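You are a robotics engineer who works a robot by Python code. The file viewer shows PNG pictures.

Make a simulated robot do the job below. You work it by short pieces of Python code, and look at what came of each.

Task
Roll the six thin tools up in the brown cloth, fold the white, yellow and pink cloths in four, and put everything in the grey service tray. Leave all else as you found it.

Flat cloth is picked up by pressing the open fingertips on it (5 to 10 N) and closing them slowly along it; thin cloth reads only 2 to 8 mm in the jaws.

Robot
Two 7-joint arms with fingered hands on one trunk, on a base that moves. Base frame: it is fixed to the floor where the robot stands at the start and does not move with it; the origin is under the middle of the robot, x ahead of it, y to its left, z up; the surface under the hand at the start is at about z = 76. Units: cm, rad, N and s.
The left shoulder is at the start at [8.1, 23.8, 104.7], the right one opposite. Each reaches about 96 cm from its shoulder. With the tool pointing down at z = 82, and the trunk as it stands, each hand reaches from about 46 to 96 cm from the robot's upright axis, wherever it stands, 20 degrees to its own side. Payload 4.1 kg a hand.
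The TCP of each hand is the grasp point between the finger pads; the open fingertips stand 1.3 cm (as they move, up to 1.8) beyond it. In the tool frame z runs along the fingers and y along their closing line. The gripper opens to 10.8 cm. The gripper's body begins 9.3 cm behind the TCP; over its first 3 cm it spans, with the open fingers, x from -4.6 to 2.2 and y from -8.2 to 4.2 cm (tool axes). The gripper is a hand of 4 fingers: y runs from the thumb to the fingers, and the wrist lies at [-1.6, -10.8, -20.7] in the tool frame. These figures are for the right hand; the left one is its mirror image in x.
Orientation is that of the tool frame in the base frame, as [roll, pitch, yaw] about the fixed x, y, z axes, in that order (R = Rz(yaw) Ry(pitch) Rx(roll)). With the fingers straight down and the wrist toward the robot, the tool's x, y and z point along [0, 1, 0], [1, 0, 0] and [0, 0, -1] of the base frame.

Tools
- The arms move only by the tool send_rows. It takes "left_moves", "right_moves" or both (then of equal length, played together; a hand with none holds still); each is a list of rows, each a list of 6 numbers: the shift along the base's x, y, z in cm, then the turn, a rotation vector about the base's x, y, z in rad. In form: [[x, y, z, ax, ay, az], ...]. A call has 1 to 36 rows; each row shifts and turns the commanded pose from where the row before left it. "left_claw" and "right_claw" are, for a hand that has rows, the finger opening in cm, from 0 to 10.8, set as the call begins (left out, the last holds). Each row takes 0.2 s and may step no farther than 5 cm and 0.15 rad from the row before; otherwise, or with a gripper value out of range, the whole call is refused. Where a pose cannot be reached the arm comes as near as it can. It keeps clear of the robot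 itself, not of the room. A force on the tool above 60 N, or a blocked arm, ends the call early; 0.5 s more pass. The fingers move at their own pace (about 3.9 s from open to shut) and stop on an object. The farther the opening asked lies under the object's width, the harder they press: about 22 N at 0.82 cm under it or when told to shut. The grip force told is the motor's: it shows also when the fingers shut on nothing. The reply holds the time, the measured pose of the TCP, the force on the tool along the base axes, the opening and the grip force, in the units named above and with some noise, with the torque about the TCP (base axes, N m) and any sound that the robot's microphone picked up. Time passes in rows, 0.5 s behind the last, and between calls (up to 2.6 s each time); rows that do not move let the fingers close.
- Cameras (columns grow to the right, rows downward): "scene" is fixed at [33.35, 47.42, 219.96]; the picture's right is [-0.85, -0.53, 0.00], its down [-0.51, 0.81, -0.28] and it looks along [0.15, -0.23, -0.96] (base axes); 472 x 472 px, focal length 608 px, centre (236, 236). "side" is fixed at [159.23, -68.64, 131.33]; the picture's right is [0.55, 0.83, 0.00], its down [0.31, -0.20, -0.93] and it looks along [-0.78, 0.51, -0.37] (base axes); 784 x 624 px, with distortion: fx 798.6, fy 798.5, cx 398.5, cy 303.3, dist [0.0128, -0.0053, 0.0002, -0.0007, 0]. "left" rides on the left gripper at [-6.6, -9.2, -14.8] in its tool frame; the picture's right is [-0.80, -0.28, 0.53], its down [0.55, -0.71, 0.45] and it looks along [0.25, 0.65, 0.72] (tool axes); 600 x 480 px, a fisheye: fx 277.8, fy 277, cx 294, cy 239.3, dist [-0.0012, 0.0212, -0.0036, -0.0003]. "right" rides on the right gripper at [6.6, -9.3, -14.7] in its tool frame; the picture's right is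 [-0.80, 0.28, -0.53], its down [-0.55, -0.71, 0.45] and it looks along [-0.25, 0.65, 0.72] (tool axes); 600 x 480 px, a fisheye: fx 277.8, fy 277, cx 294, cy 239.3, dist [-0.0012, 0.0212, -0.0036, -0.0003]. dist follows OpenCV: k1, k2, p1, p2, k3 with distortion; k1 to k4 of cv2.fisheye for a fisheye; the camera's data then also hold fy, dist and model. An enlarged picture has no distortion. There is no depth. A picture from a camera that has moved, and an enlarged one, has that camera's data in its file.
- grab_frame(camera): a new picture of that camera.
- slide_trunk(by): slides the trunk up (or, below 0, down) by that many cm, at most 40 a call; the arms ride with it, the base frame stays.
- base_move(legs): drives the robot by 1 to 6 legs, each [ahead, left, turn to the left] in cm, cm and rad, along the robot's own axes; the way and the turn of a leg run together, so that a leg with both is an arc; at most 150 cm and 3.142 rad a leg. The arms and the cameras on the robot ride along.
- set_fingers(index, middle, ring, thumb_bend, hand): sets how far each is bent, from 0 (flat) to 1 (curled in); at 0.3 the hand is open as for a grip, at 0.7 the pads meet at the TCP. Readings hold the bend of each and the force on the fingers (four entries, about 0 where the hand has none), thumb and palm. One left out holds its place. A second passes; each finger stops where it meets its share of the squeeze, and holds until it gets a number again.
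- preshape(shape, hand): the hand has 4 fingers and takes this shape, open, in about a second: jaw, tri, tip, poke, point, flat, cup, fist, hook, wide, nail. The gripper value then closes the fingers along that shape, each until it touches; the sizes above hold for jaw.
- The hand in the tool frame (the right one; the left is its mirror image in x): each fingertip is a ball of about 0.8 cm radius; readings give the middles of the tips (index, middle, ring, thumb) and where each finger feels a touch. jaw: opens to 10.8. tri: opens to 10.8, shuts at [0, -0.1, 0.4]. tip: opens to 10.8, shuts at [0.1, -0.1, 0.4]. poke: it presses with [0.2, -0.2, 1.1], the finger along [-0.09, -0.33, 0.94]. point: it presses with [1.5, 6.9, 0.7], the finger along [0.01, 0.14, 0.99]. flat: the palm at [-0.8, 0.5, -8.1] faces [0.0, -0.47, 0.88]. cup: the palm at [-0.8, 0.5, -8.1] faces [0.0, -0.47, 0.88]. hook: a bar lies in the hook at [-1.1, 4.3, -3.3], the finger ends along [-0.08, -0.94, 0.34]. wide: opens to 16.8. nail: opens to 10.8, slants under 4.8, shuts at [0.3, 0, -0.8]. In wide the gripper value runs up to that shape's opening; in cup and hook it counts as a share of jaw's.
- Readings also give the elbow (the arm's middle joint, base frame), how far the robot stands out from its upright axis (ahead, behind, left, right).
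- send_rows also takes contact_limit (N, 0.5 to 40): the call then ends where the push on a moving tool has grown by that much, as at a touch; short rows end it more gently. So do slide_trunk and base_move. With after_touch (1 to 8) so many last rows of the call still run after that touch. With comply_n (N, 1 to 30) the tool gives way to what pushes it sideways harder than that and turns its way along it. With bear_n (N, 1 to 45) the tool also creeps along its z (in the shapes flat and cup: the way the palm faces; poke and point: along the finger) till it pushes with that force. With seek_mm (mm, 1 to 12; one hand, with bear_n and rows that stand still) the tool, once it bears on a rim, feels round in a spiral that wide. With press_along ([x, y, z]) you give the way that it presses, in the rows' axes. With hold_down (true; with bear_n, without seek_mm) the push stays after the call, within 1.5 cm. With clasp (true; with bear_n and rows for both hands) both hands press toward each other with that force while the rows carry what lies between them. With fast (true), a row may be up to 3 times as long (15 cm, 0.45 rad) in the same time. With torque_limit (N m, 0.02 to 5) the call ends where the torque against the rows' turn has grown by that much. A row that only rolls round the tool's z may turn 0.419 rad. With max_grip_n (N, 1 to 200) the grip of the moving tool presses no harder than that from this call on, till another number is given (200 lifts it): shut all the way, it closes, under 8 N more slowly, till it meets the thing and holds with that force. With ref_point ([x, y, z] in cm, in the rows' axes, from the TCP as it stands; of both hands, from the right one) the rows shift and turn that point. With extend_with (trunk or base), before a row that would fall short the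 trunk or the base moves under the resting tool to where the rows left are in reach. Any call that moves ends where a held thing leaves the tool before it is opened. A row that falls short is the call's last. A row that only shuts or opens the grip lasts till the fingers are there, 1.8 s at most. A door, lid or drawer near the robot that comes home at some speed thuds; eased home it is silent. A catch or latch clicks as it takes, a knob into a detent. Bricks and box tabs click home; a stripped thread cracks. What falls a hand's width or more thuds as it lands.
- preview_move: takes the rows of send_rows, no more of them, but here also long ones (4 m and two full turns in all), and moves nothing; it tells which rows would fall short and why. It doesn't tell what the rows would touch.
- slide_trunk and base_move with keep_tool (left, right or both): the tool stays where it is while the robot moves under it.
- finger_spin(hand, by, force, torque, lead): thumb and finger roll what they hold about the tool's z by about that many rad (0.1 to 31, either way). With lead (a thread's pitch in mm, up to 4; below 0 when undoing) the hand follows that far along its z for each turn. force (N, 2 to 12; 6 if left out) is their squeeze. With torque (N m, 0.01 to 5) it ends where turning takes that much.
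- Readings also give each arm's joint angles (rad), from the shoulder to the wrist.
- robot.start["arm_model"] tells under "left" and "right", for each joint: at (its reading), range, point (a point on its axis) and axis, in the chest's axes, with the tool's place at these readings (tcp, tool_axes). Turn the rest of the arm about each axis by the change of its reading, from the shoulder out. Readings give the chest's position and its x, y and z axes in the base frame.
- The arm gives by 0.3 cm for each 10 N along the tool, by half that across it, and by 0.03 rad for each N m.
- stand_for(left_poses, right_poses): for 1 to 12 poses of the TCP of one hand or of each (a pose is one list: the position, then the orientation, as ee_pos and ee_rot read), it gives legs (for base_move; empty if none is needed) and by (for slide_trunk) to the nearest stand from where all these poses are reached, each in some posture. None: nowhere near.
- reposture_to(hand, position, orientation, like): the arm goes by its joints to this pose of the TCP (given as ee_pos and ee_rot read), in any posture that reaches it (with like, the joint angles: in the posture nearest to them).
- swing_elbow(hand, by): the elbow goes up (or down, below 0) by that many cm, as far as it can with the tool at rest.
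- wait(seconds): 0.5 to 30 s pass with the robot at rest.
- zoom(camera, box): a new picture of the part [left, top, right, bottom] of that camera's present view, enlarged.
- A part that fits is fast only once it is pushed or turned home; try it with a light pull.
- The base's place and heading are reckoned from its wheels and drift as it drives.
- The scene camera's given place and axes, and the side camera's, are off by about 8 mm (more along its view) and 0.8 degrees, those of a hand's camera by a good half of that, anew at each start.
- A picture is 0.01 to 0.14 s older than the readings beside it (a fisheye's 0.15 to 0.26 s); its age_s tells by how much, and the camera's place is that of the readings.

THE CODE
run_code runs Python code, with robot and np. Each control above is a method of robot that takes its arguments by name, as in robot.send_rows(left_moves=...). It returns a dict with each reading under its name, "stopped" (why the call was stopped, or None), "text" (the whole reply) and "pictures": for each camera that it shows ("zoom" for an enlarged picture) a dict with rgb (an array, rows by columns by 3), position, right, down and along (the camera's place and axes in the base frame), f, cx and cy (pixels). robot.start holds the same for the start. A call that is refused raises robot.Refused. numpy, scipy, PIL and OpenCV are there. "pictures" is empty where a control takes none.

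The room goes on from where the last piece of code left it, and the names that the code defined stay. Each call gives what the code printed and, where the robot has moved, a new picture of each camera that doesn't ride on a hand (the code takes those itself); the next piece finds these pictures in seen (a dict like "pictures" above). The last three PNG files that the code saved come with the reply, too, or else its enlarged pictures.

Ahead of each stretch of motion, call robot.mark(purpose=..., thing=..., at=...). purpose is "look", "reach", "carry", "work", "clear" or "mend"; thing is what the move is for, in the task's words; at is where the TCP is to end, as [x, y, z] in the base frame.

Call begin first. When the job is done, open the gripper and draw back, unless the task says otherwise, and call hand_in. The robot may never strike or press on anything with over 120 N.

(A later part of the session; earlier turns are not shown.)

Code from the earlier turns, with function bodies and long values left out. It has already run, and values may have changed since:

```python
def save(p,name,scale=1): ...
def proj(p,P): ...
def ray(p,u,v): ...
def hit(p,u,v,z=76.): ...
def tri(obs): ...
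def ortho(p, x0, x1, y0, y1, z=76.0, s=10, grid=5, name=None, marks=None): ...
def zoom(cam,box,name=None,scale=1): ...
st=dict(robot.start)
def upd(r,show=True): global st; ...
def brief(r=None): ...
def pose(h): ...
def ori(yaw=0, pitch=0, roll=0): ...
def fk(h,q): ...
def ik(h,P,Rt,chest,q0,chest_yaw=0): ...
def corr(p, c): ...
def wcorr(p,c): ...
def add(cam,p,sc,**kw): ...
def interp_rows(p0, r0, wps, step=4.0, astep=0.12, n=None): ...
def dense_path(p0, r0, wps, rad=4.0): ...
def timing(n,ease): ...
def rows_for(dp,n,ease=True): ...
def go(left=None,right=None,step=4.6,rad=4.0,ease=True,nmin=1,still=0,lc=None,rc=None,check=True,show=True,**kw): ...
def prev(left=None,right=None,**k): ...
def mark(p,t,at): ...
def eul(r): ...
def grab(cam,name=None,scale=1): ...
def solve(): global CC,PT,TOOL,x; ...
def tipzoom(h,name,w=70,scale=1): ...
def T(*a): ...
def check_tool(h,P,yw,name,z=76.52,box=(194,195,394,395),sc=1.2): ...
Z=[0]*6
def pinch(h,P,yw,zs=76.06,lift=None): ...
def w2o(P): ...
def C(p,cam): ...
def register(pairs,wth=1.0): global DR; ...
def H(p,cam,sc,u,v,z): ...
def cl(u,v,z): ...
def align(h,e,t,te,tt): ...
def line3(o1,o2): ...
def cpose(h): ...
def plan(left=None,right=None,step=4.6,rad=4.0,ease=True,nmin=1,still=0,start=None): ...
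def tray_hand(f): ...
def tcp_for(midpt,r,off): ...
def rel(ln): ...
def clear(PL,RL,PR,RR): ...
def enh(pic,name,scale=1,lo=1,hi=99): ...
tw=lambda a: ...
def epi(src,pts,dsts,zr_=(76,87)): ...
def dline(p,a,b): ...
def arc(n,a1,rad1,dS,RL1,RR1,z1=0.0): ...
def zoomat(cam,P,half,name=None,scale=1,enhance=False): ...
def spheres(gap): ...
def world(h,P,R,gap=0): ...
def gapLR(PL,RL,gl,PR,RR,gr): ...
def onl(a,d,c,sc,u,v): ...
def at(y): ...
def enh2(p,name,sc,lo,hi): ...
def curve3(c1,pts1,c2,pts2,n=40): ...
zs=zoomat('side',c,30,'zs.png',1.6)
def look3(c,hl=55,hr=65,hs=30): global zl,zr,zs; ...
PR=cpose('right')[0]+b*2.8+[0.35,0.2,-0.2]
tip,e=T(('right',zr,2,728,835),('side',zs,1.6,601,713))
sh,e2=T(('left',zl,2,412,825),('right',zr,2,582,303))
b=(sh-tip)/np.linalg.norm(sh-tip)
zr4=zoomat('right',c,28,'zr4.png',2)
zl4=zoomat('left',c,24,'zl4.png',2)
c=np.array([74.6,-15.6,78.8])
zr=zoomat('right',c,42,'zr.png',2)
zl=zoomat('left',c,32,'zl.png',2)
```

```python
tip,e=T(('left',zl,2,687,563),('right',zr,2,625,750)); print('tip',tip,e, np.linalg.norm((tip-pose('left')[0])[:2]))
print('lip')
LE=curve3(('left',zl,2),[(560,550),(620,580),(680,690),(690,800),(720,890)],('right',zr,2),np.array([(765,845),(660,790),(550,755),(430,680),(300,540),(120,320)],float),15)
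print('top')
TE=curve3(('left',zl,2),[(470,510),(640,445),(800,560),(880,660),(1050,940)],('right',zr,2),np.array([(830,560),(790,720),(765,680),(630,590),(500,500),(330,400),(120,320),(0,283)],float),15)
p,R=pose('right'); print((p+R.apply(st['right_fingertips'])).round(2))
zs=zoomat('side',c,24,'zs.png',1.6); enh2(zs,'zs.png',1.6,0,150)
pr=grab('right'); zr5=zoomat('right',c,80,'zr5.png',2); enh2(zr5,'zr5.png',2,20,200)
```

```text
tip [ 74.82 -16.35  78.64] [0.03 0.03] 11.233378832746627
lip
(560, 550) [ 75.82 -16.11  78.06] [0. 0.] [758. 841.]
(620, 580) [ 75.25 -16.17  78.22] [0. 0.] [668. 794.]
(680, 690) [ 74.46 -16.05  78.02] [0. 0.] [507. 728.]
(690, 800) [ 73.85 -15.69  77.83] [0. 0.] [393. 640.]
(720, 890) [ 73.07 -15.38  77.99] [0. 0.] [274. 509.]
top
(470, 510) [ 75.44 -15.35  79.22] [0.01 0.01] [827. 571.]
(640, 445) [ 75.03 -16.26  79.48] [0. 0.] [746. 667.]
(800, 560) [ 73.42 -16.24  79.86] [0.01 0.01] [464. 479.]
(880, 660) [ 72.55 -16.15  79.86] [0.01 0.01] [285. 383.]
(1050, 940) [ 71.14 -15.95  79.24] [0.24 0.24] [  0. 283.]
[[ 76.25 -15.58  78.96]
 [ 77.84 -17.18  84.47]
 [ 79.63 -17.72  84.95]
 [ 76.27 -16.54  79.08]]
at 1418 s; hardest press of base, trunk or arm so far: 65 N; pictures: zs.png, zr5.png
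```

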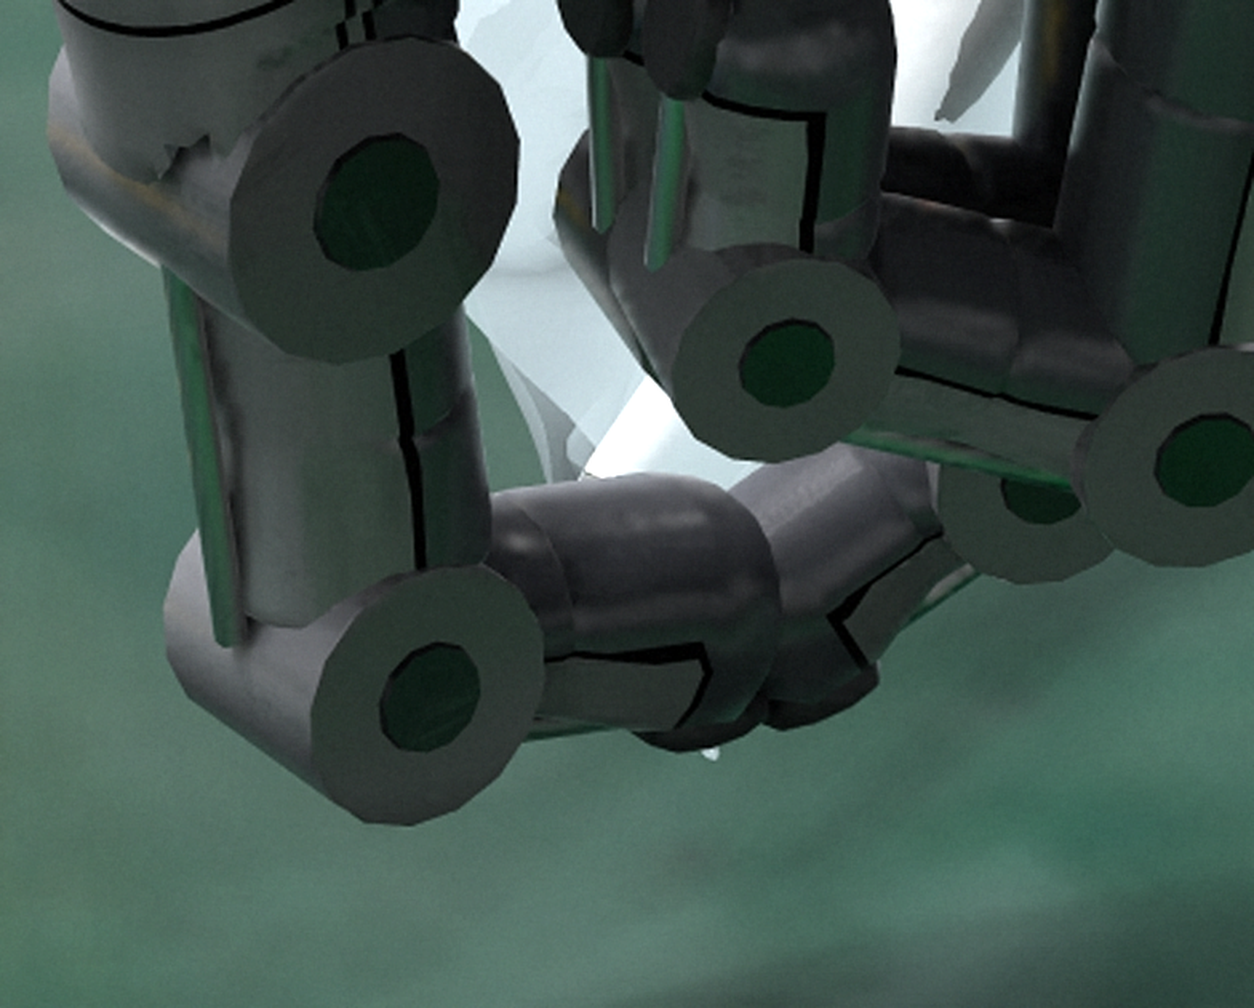

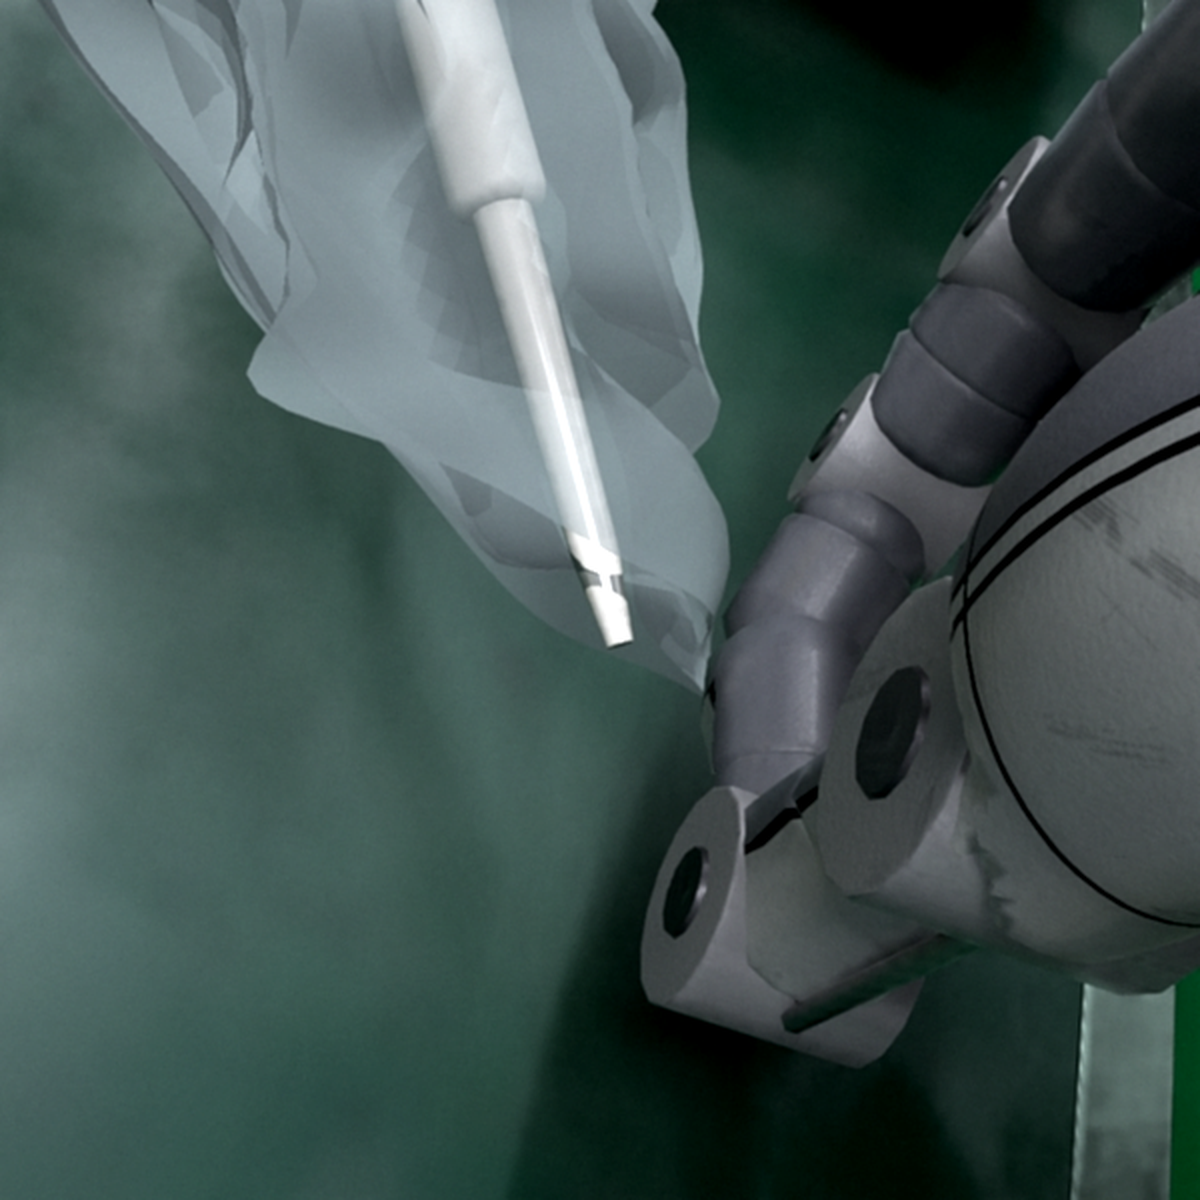

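```python
PR=np.array([77.15,-17.1,77.75])
mark('mend','grey sleeve (hem over the shaft)',list(PR))
r=go(right=[(PR,None)],left=[cpose('left')],lc=0,rc=0,step=0.3,still=2)
r=upd(robot.wait(seconds=0.5),False)
c=np.array([75,-16.2,78.4])
zr=zoomat('right',c,42,'zr.png',2); enh2(zr,'zr.png',2,40,200)
zl=zoomat('left',c,32,'zl.png',2); enh2(zl,'zl.png',2,50,200)
```

```text
t=1419.7 stopped=None
 L p=[67.99, -7.53, 81.63] r=[3.14, 0.354, 1.392] F=[5.6, -2.2, -2.3] gap=0.0 g=21.9 elb=[39.1, 30.2, 93.8]
 R p=[77.2, -17.01, 77.77] r=[3.033, -0.087, 3.013] F=[-5.3, 3.5, 0.9] gap=0.0 g=21.8 elb=[47.8, -35.4, 111.0]
at 1421 s; hardest press of base, trunk or arm so far: 65 N; pictures: scene, side, zr.png, zl.png
```

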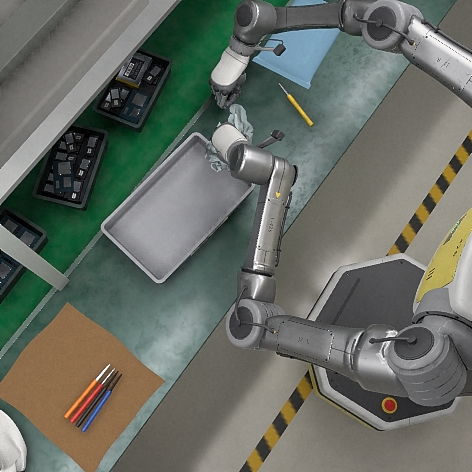

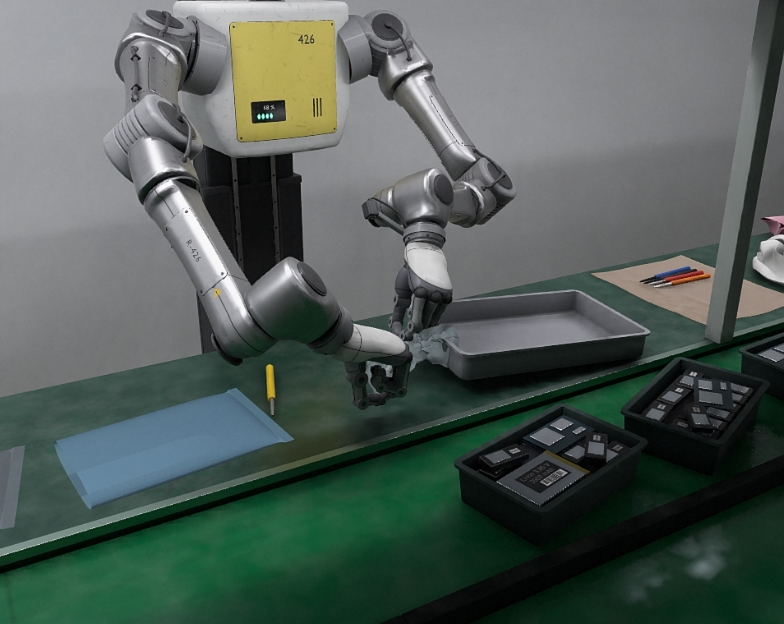

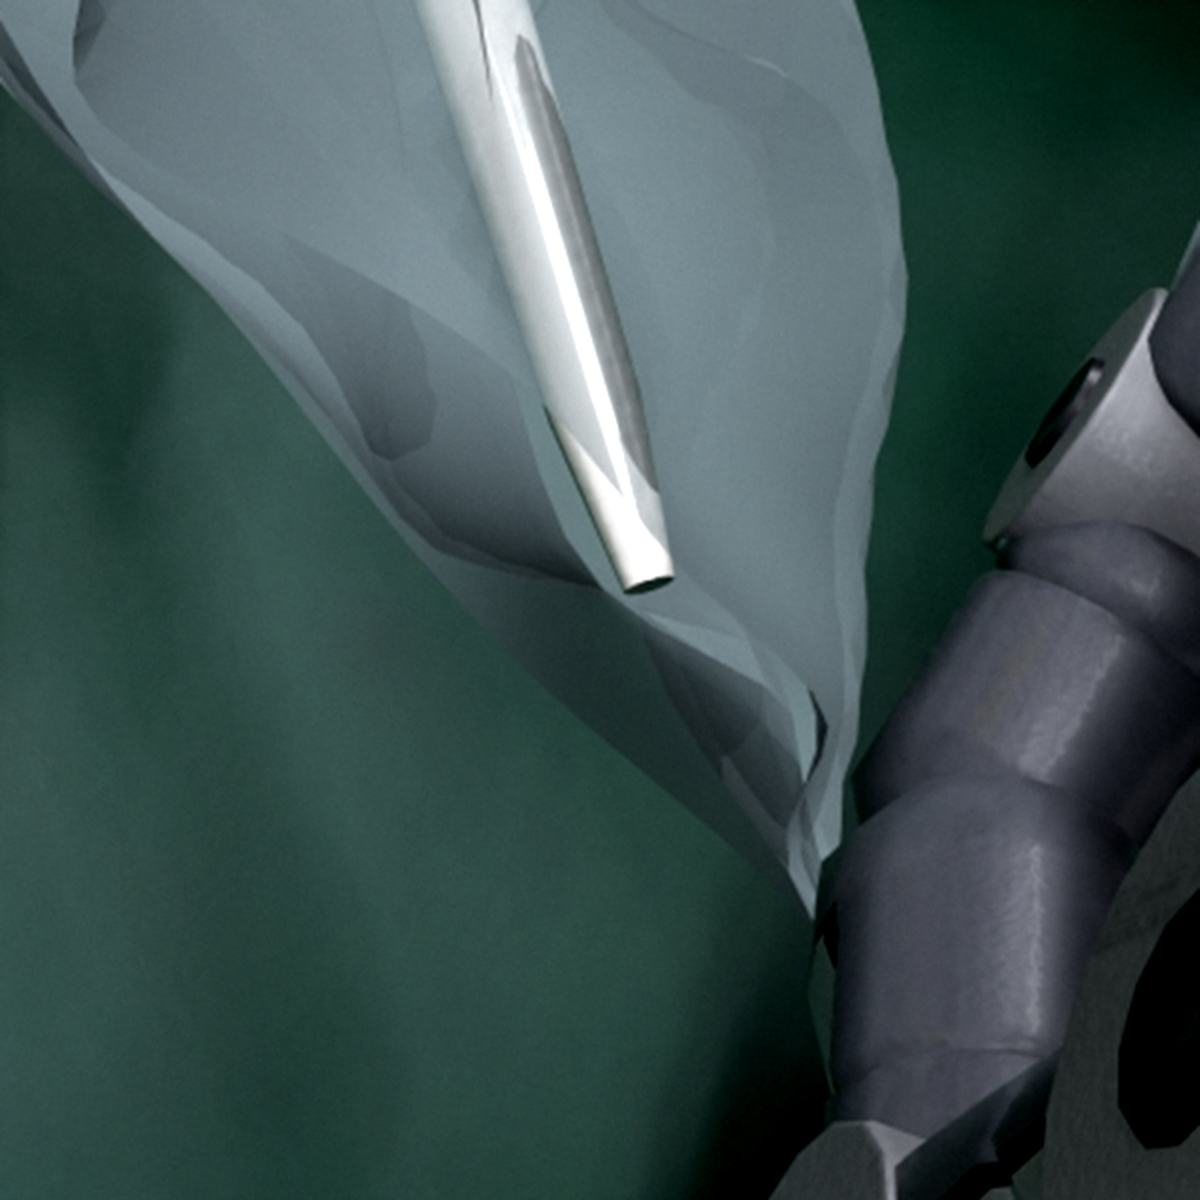

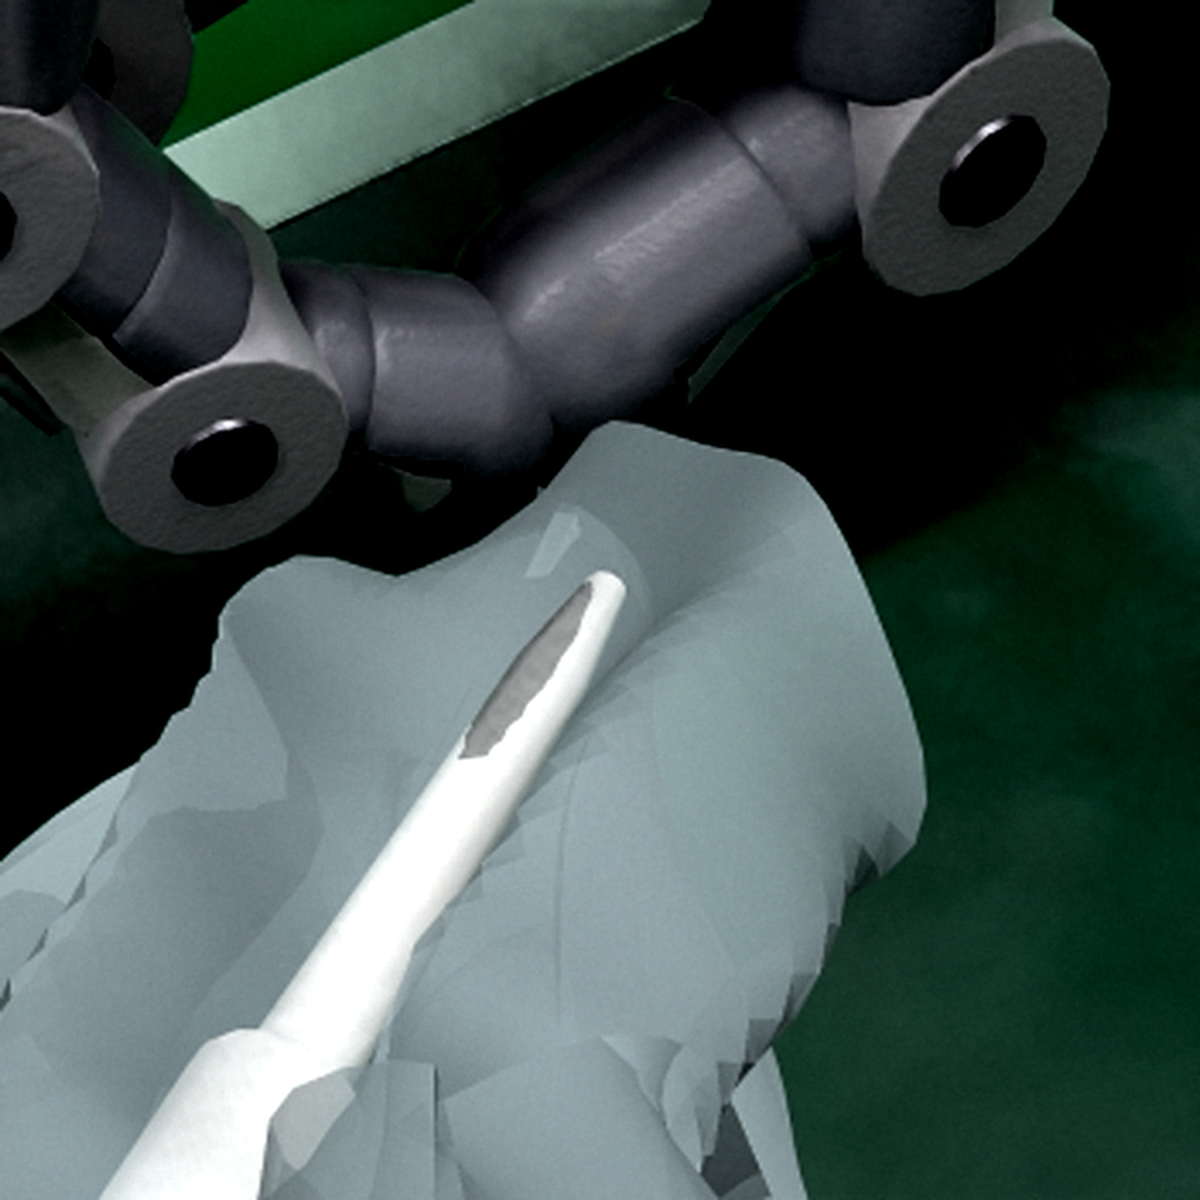

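```python
tip,e=T(('left',zl,2,609,580),('right',zr,2,650,586)); print('tip',tip,e, np.linalg.norm((tip-pose('left')[0])[:2]))
zr4=zoomat('right',tip,26,'zr4.png',2); enh2(zr4,'zr4.png',2,60,170)
zl4=zoomat('left',tip,20,'zl4.png',2); enh2(zl4,'zl4.png',2,95,150)
print(zl4['position'],zr4['position'])
for P in [tip,tip+[1,0,0],tip+[0,1,0],tip+[0,0,1]]:
    print(P,(np.array(proj(C(zl4,'left'),np.array(P)))*2).round(),(np.array(proj(C(zr4,'right'),np.array(P)))*2).round())
```

```text
tip [ 74.98 -16.35  78.73] [0.01 0.01] 11.252381970054165
[58.65 -6.83 97.79] [ 70.57 -27.02  91.93]
[ 74.98 -16.35  78.73] [598. 618.] [608. 603.]
[ 75.98 -16.35  78.73] [504. 524.] [827. 701.]
[ 74.98 -15.35  78.73] [453. 697.] [652. 416.]
[ 74.98 -16.35  79.73] [587. 496.] [721. 471.]
at 1425 s; hardest press of base, trunk or arm so far: 65 N; pictures: zr4.png, zl4.png
```

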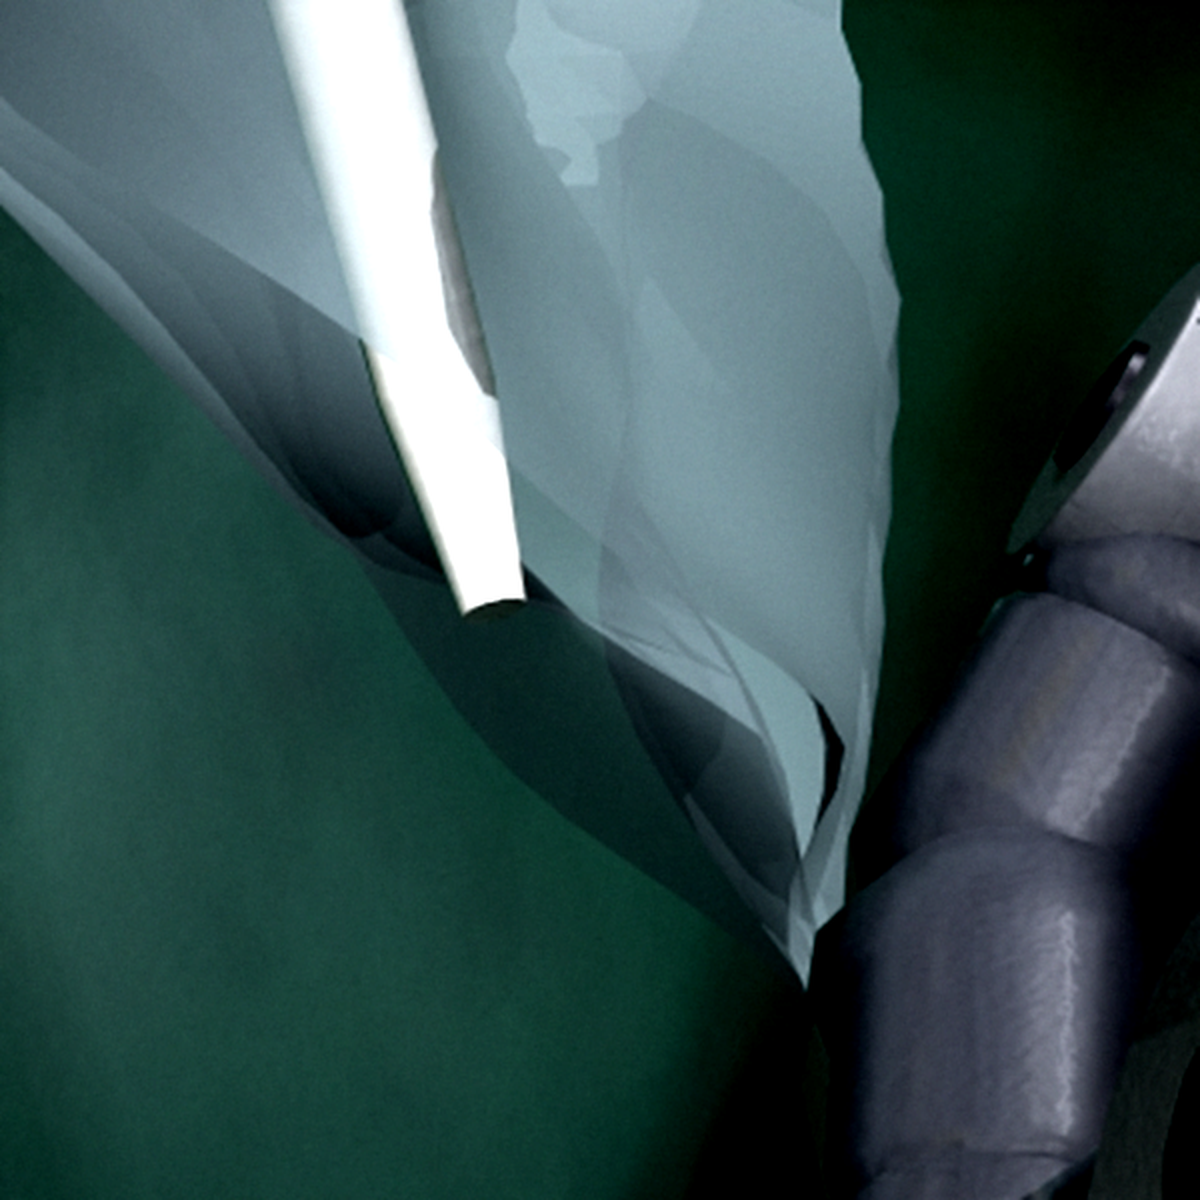

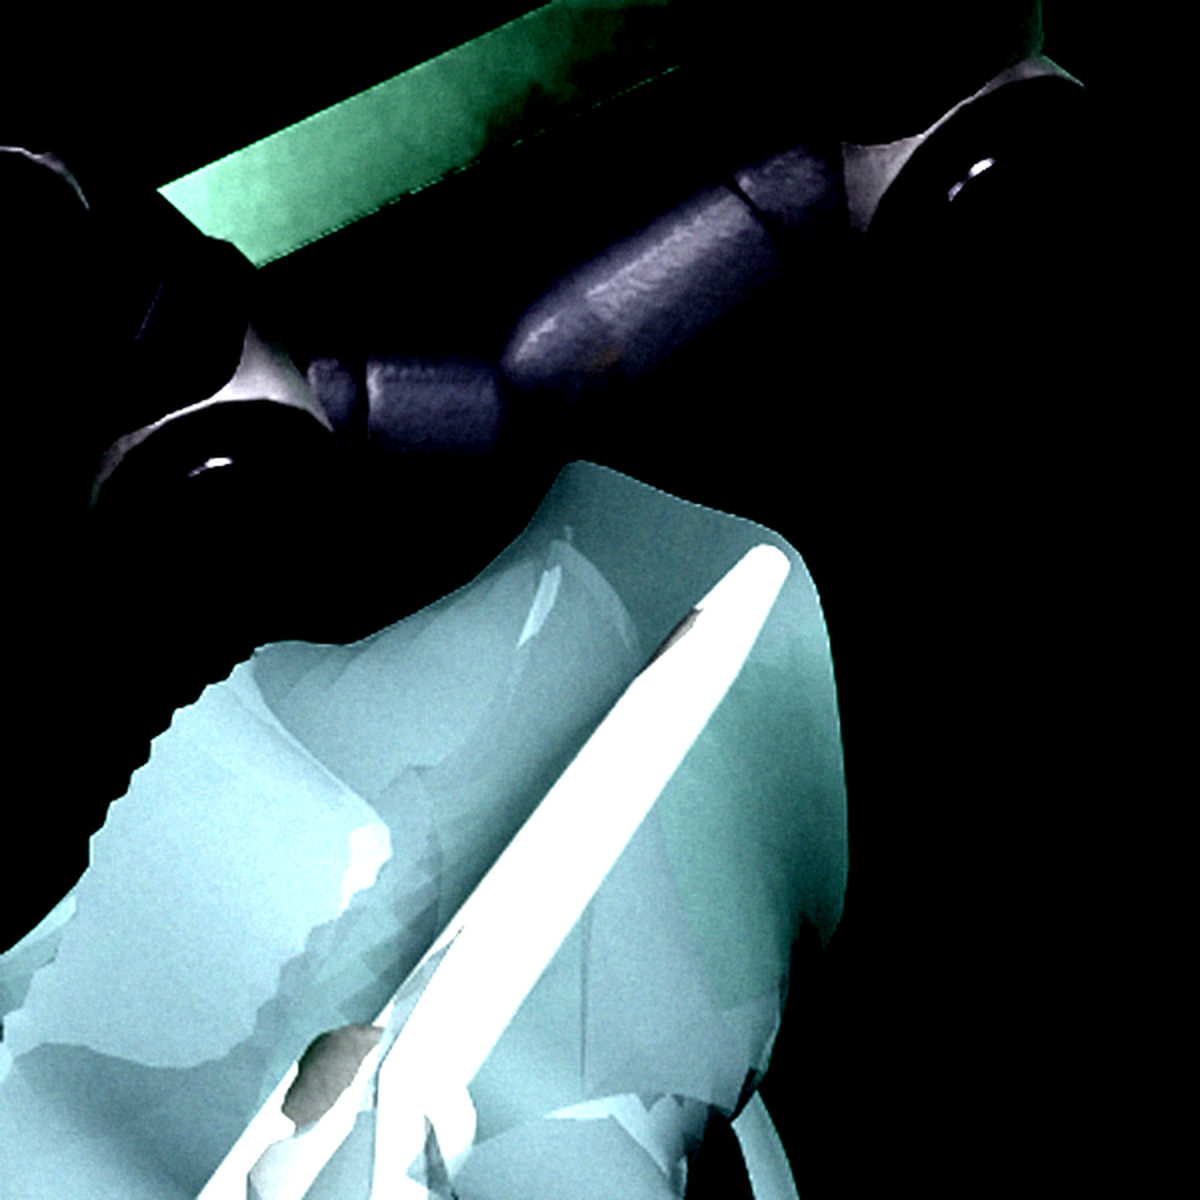

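```python
tip,e=T(('left',zl4,2,772,555),('right',zr4,2,495,607)); print('tip',tip,e, np.linalg.norm((tip-pose('left')[0])[:2]))
print('top')
TE=curve3(('left',zl4,2),[(580,462),(690,500),(780,535),(830,650),(848,860)],('right',zr4,2),np.array([(810,690),(690,610),(600,540),(500,450),(360,340),(200,225),(0,100),(-200,-50)],float),15)
print('lip')
LE=curve3(('left',zl4,2),[(565,542),(610,585),(640,650),(660,830),(690,950)],('right',zr4,2),np.array([(808,990),(650,870),(520,780),(430,670),(350,545),(200,400),(0,205)],float),15)
print('hem')
LE=curve3(('left',zl4,2),[(565,542),(610,585),(640,650),(660,830),(585,900),(585,1050)],('right',zr4,2),np.array([(760,735),(600,635),(540,600),(440,580),(350,545),(290,460),(200,320),(100,200)],float),15)
zr=zoomat('right',tip,60,'zr.png',2); enh2(zr,'zr.png',2,40,220)
zl=zoomat('left',tip,45,'zl.png',2); enh2(zl,'zl.png',2,50,220)
```

```text
tip [ 74.33 -17.1   79.32] [0.04 0.04] 11.476763481051615
top
(580, 462) [ 75.7  -16.74  79.22] [0.01 0.01] [810. 690.]
(690, 500) [ 74.7  -16.84  79.61] [0. 0.] [619. 555.]
(780, 535) [ 73.83 -16.86  79.99] [0. 0.] [450. 411.]
(830, 650) [ 72.99 -16.58  79.95] [0. 0.] [257. 266.]
(848, 860) [ 72.03 -15.99  79.52] [0. 0.] [ 14. 109.]
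lip
(565, 542) [ 76.44 -17.01  77.8 ] [0. 0.] [797. 981.]
(610, 585) [ 75.83 -16.94  77.95] [0. 0.] [684. 896.]
(640, 650) [ 75.27 -16.78  77.94] [0. 0.] [566. 812.]
(660, 830) [ 73.9  -16.    78.07] [0. 0.] [318. 514.]
(690, 950) [ 73.01 -15.6   78.12] [0.01 0.01] [143. 344.]
hem
(565, 542) [ 75.69 -16.59  78.66] [0. 0.] [749. 728.]
(610, 585) [ 75.18 -16.56  78.72] [0.01 0.01] [646. 664.]
(640, 650) [ 74.67 -16.43  78.66] [0. 0.] [526. 597.]
(660, 830) [ 73.86 -15.97  78.13] [0. 0.] [316. 496.]
(585, 900) [ 74.12 -15.59  77.53] [0. 0.] [337. 527.]
(585, 1050) [ 73.06 -14.88  77.71] [0.01 0.01] [164. 277.]
at 1429 s; hardest press of base, trunk or arm so far: 65 N; pictures: zr.png, zl.png
```

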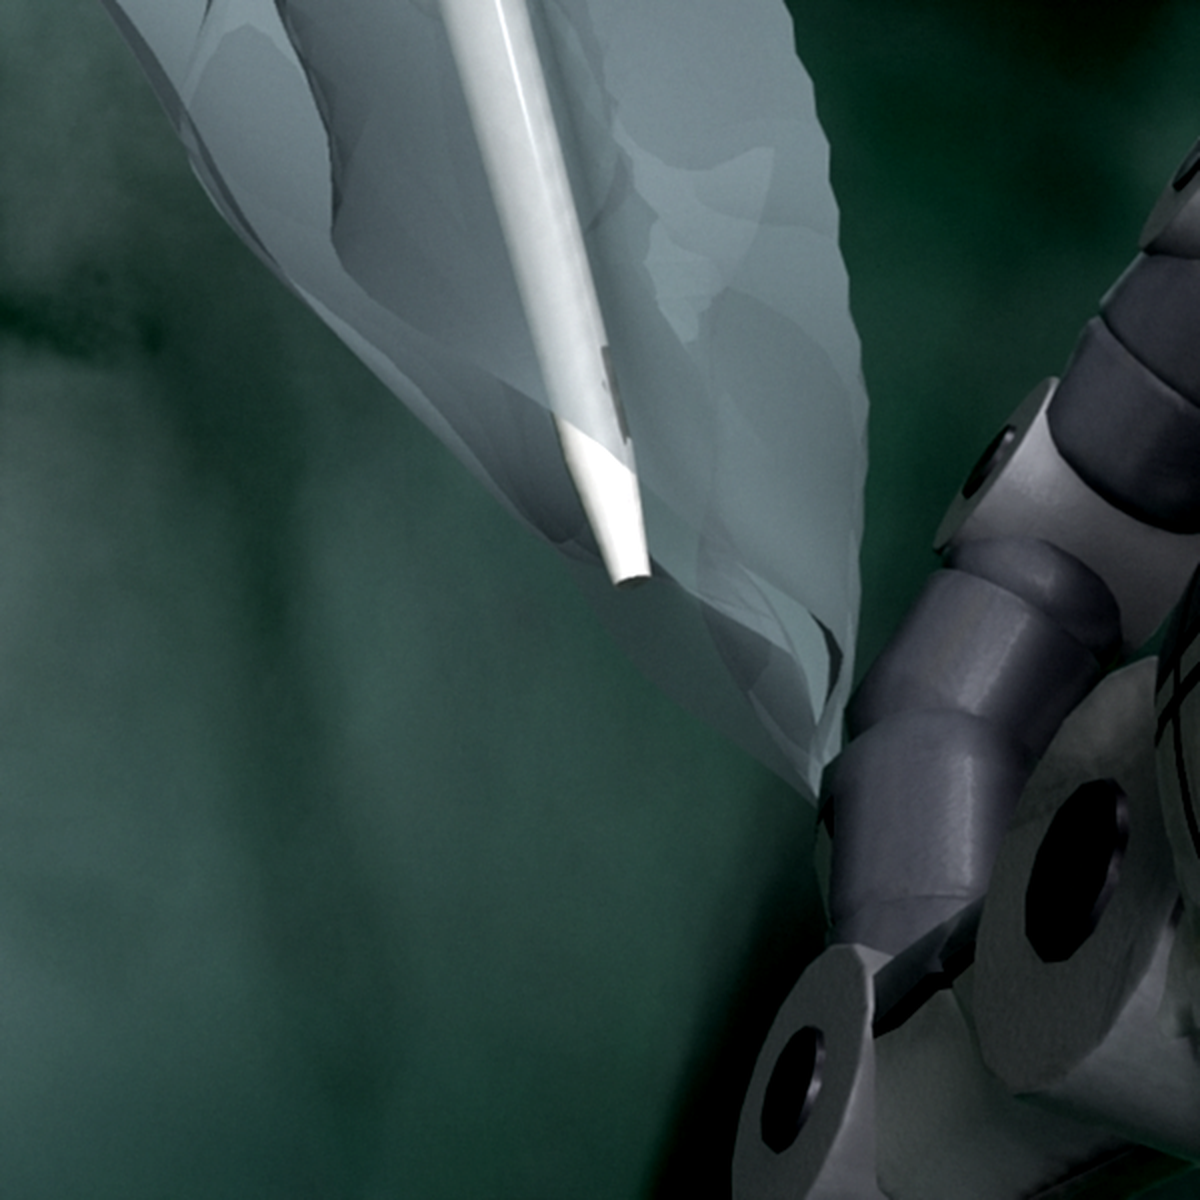

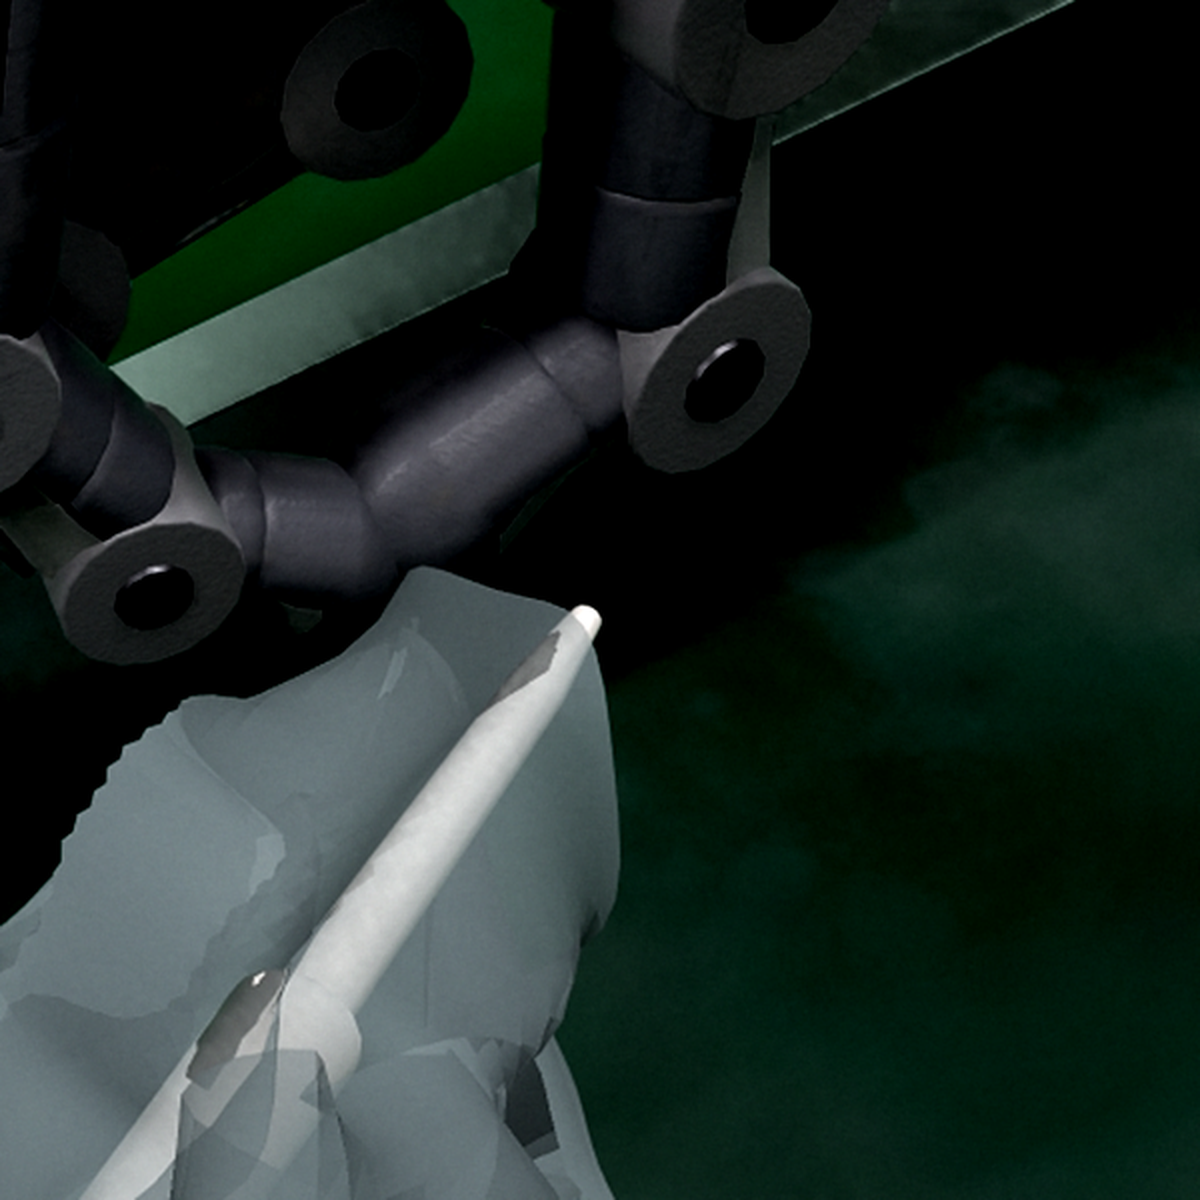

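```python
PR=np.array([75.8,-14.3,77.9])
mark('work','grey sleeve (free the silver tool)',list(PR))
r=go(right=[(PR,None)],left=[cpose('left')],lc=0,rc=0,step=0.4,still=2)
r=upd(robot.wait(seconds=0.5),False)
c=np.array([73.5,-15.5,79])
zr=zoomat('right',c,70,'zr.png',2); enh2(zr,'zr.png',2,40,240)
zl=zoomat('left',c,48,'zl.png',2); enh2(zl,'zl.png',2,50,240)
```

```text
t=1432.1 stopped=None
 L p=[67.91, -7.43, 81.66] r=[3.14, 0.353, 1.392] F=[0.8, 1.1, -0.9] gap=0.0 g=22.1 elb=[39.1, 30.4, 93.8]
 R p=[75.79, -14.46, 77.91] r=[3.033, -0.085, 3.015] F=[0.6, -1.6, -1.3] gap=0.0 g=21.7 elb=[47.9, -36.4, 112.4]
at 1434 s; hardest press of base, trunk or arm so far: 65 N; pictures: scene, side, zr.png, zl.png
```

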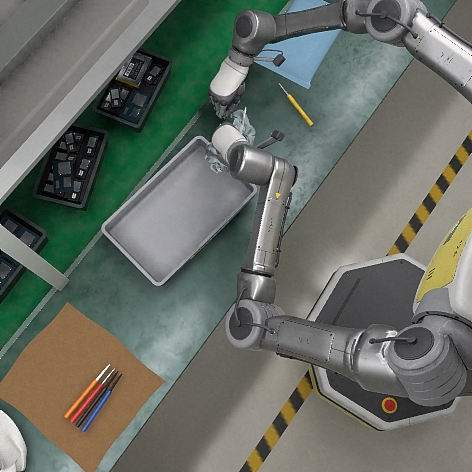

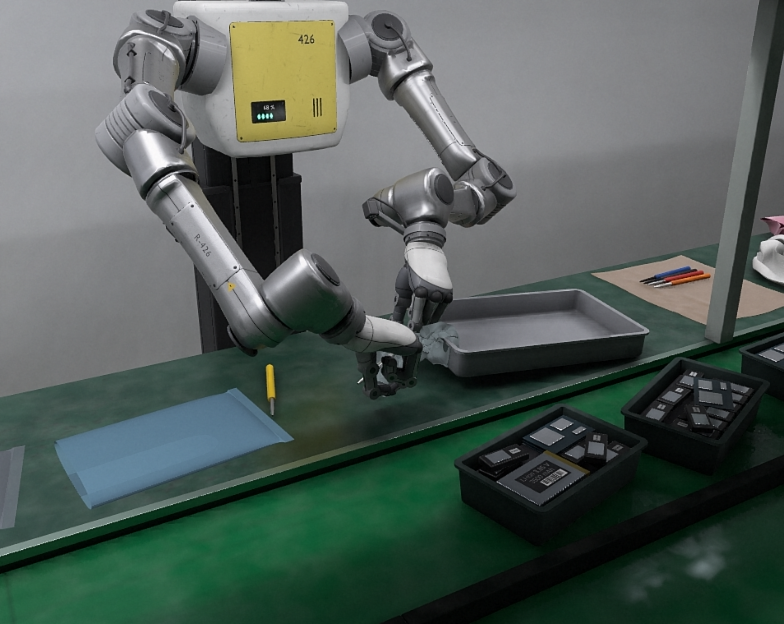

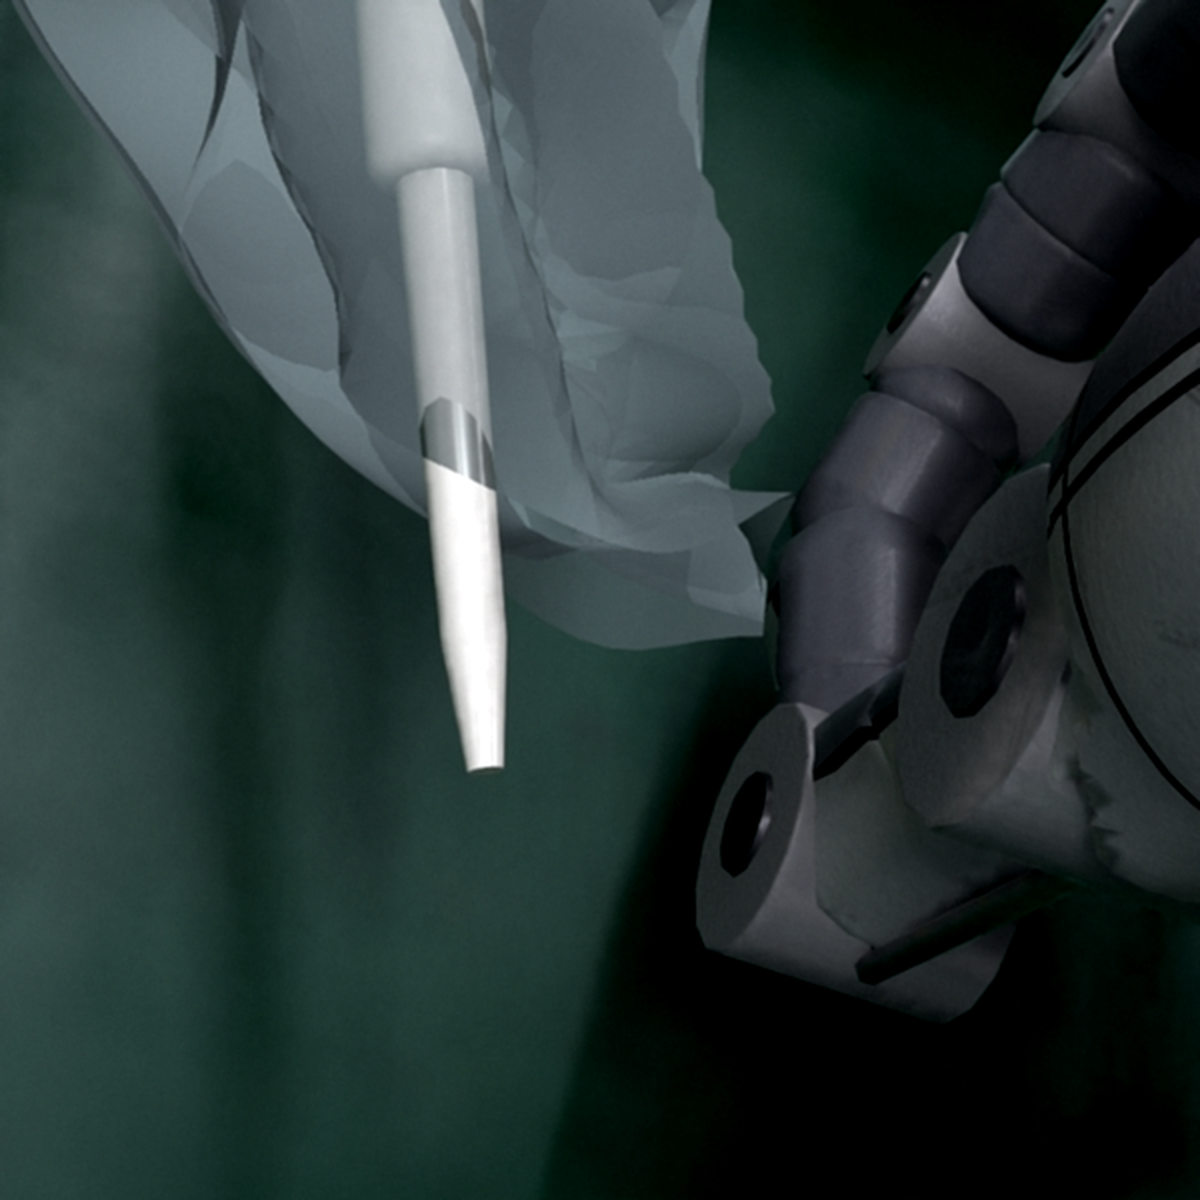

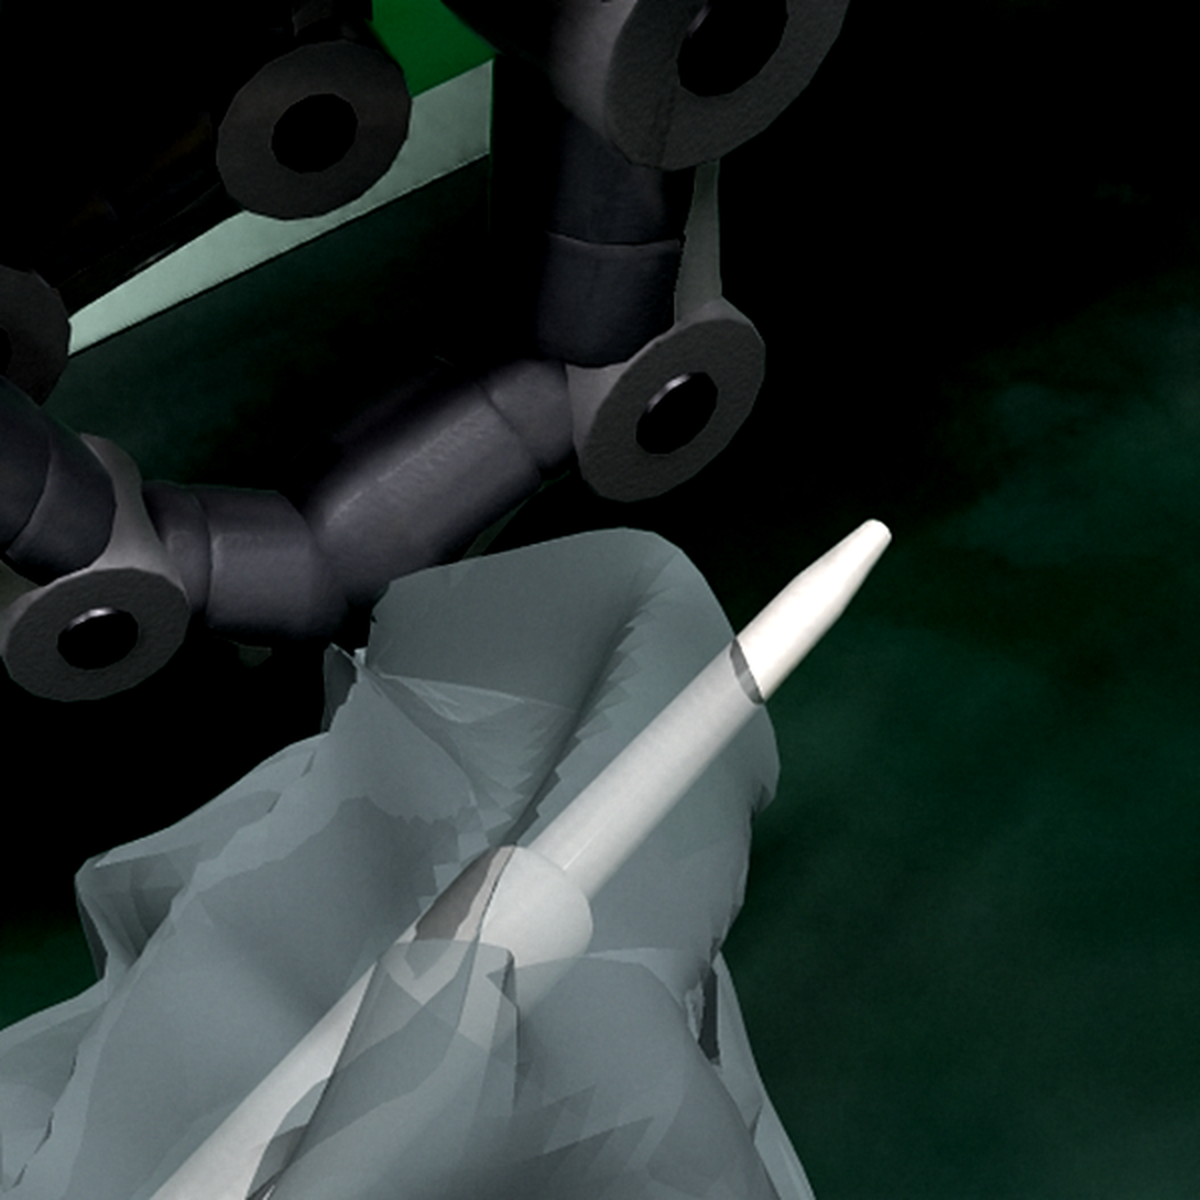

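```python
tip,e=T(('left',zl,2,878,528),('right',zr,2,486,768)); sh,e2=T(('left',zl,2,555,870),('right',zr,2,435,178)); print(tip,e,sh,e2,np.linalg.norm((tip-pose('left')[0])[:2]))
mark('clear','grey sleeve (corner)',[77.3,-15.8,80.2])
rows=[[0.05,-0.1,0,0,0,0]]*5+[[0.2,-0.15,0.2,0,0,0]]*3+[[0.2,-0.15,0.55,0,0,0]]*3
r=upd(robot.send_rows(right_moves=rows,left_moves=[Z]*len(rows),right_claw=2.6,left_claw=0))
r=upd(robot.wait(seconds=0.5),False)
c=np.array([73.5,-15.5,79.5])
look3(c,55,75,40)
```

```text
[ 72.7  -17.72  79.24] [0.07 0.07] [ 70.93 -13.66  79.91] [0.05 0.05] 11.359317761203796
t=1436.5 stopped=None
 L p=[67.98, -7.47, 81.69] r=[3.14, 0.354, 1.392] F=[4.2, -0.9, -1.2] gap=0.0 g=21.1 elb=[39.1, 30.3, 93.8]
 R p=[77.15, -15.75, 80.17] r=[3.033, -0.085, 3.015] F=[-3.9, 1.7, -2.7] gap=2.41 g=0.1 elb=[48.1, -36.1, 113.2]
at 1440 s; hardest press of base, trunk or arm so far: 65 N; pictures: scene, side, zl.png, zr.png, zs.png
```

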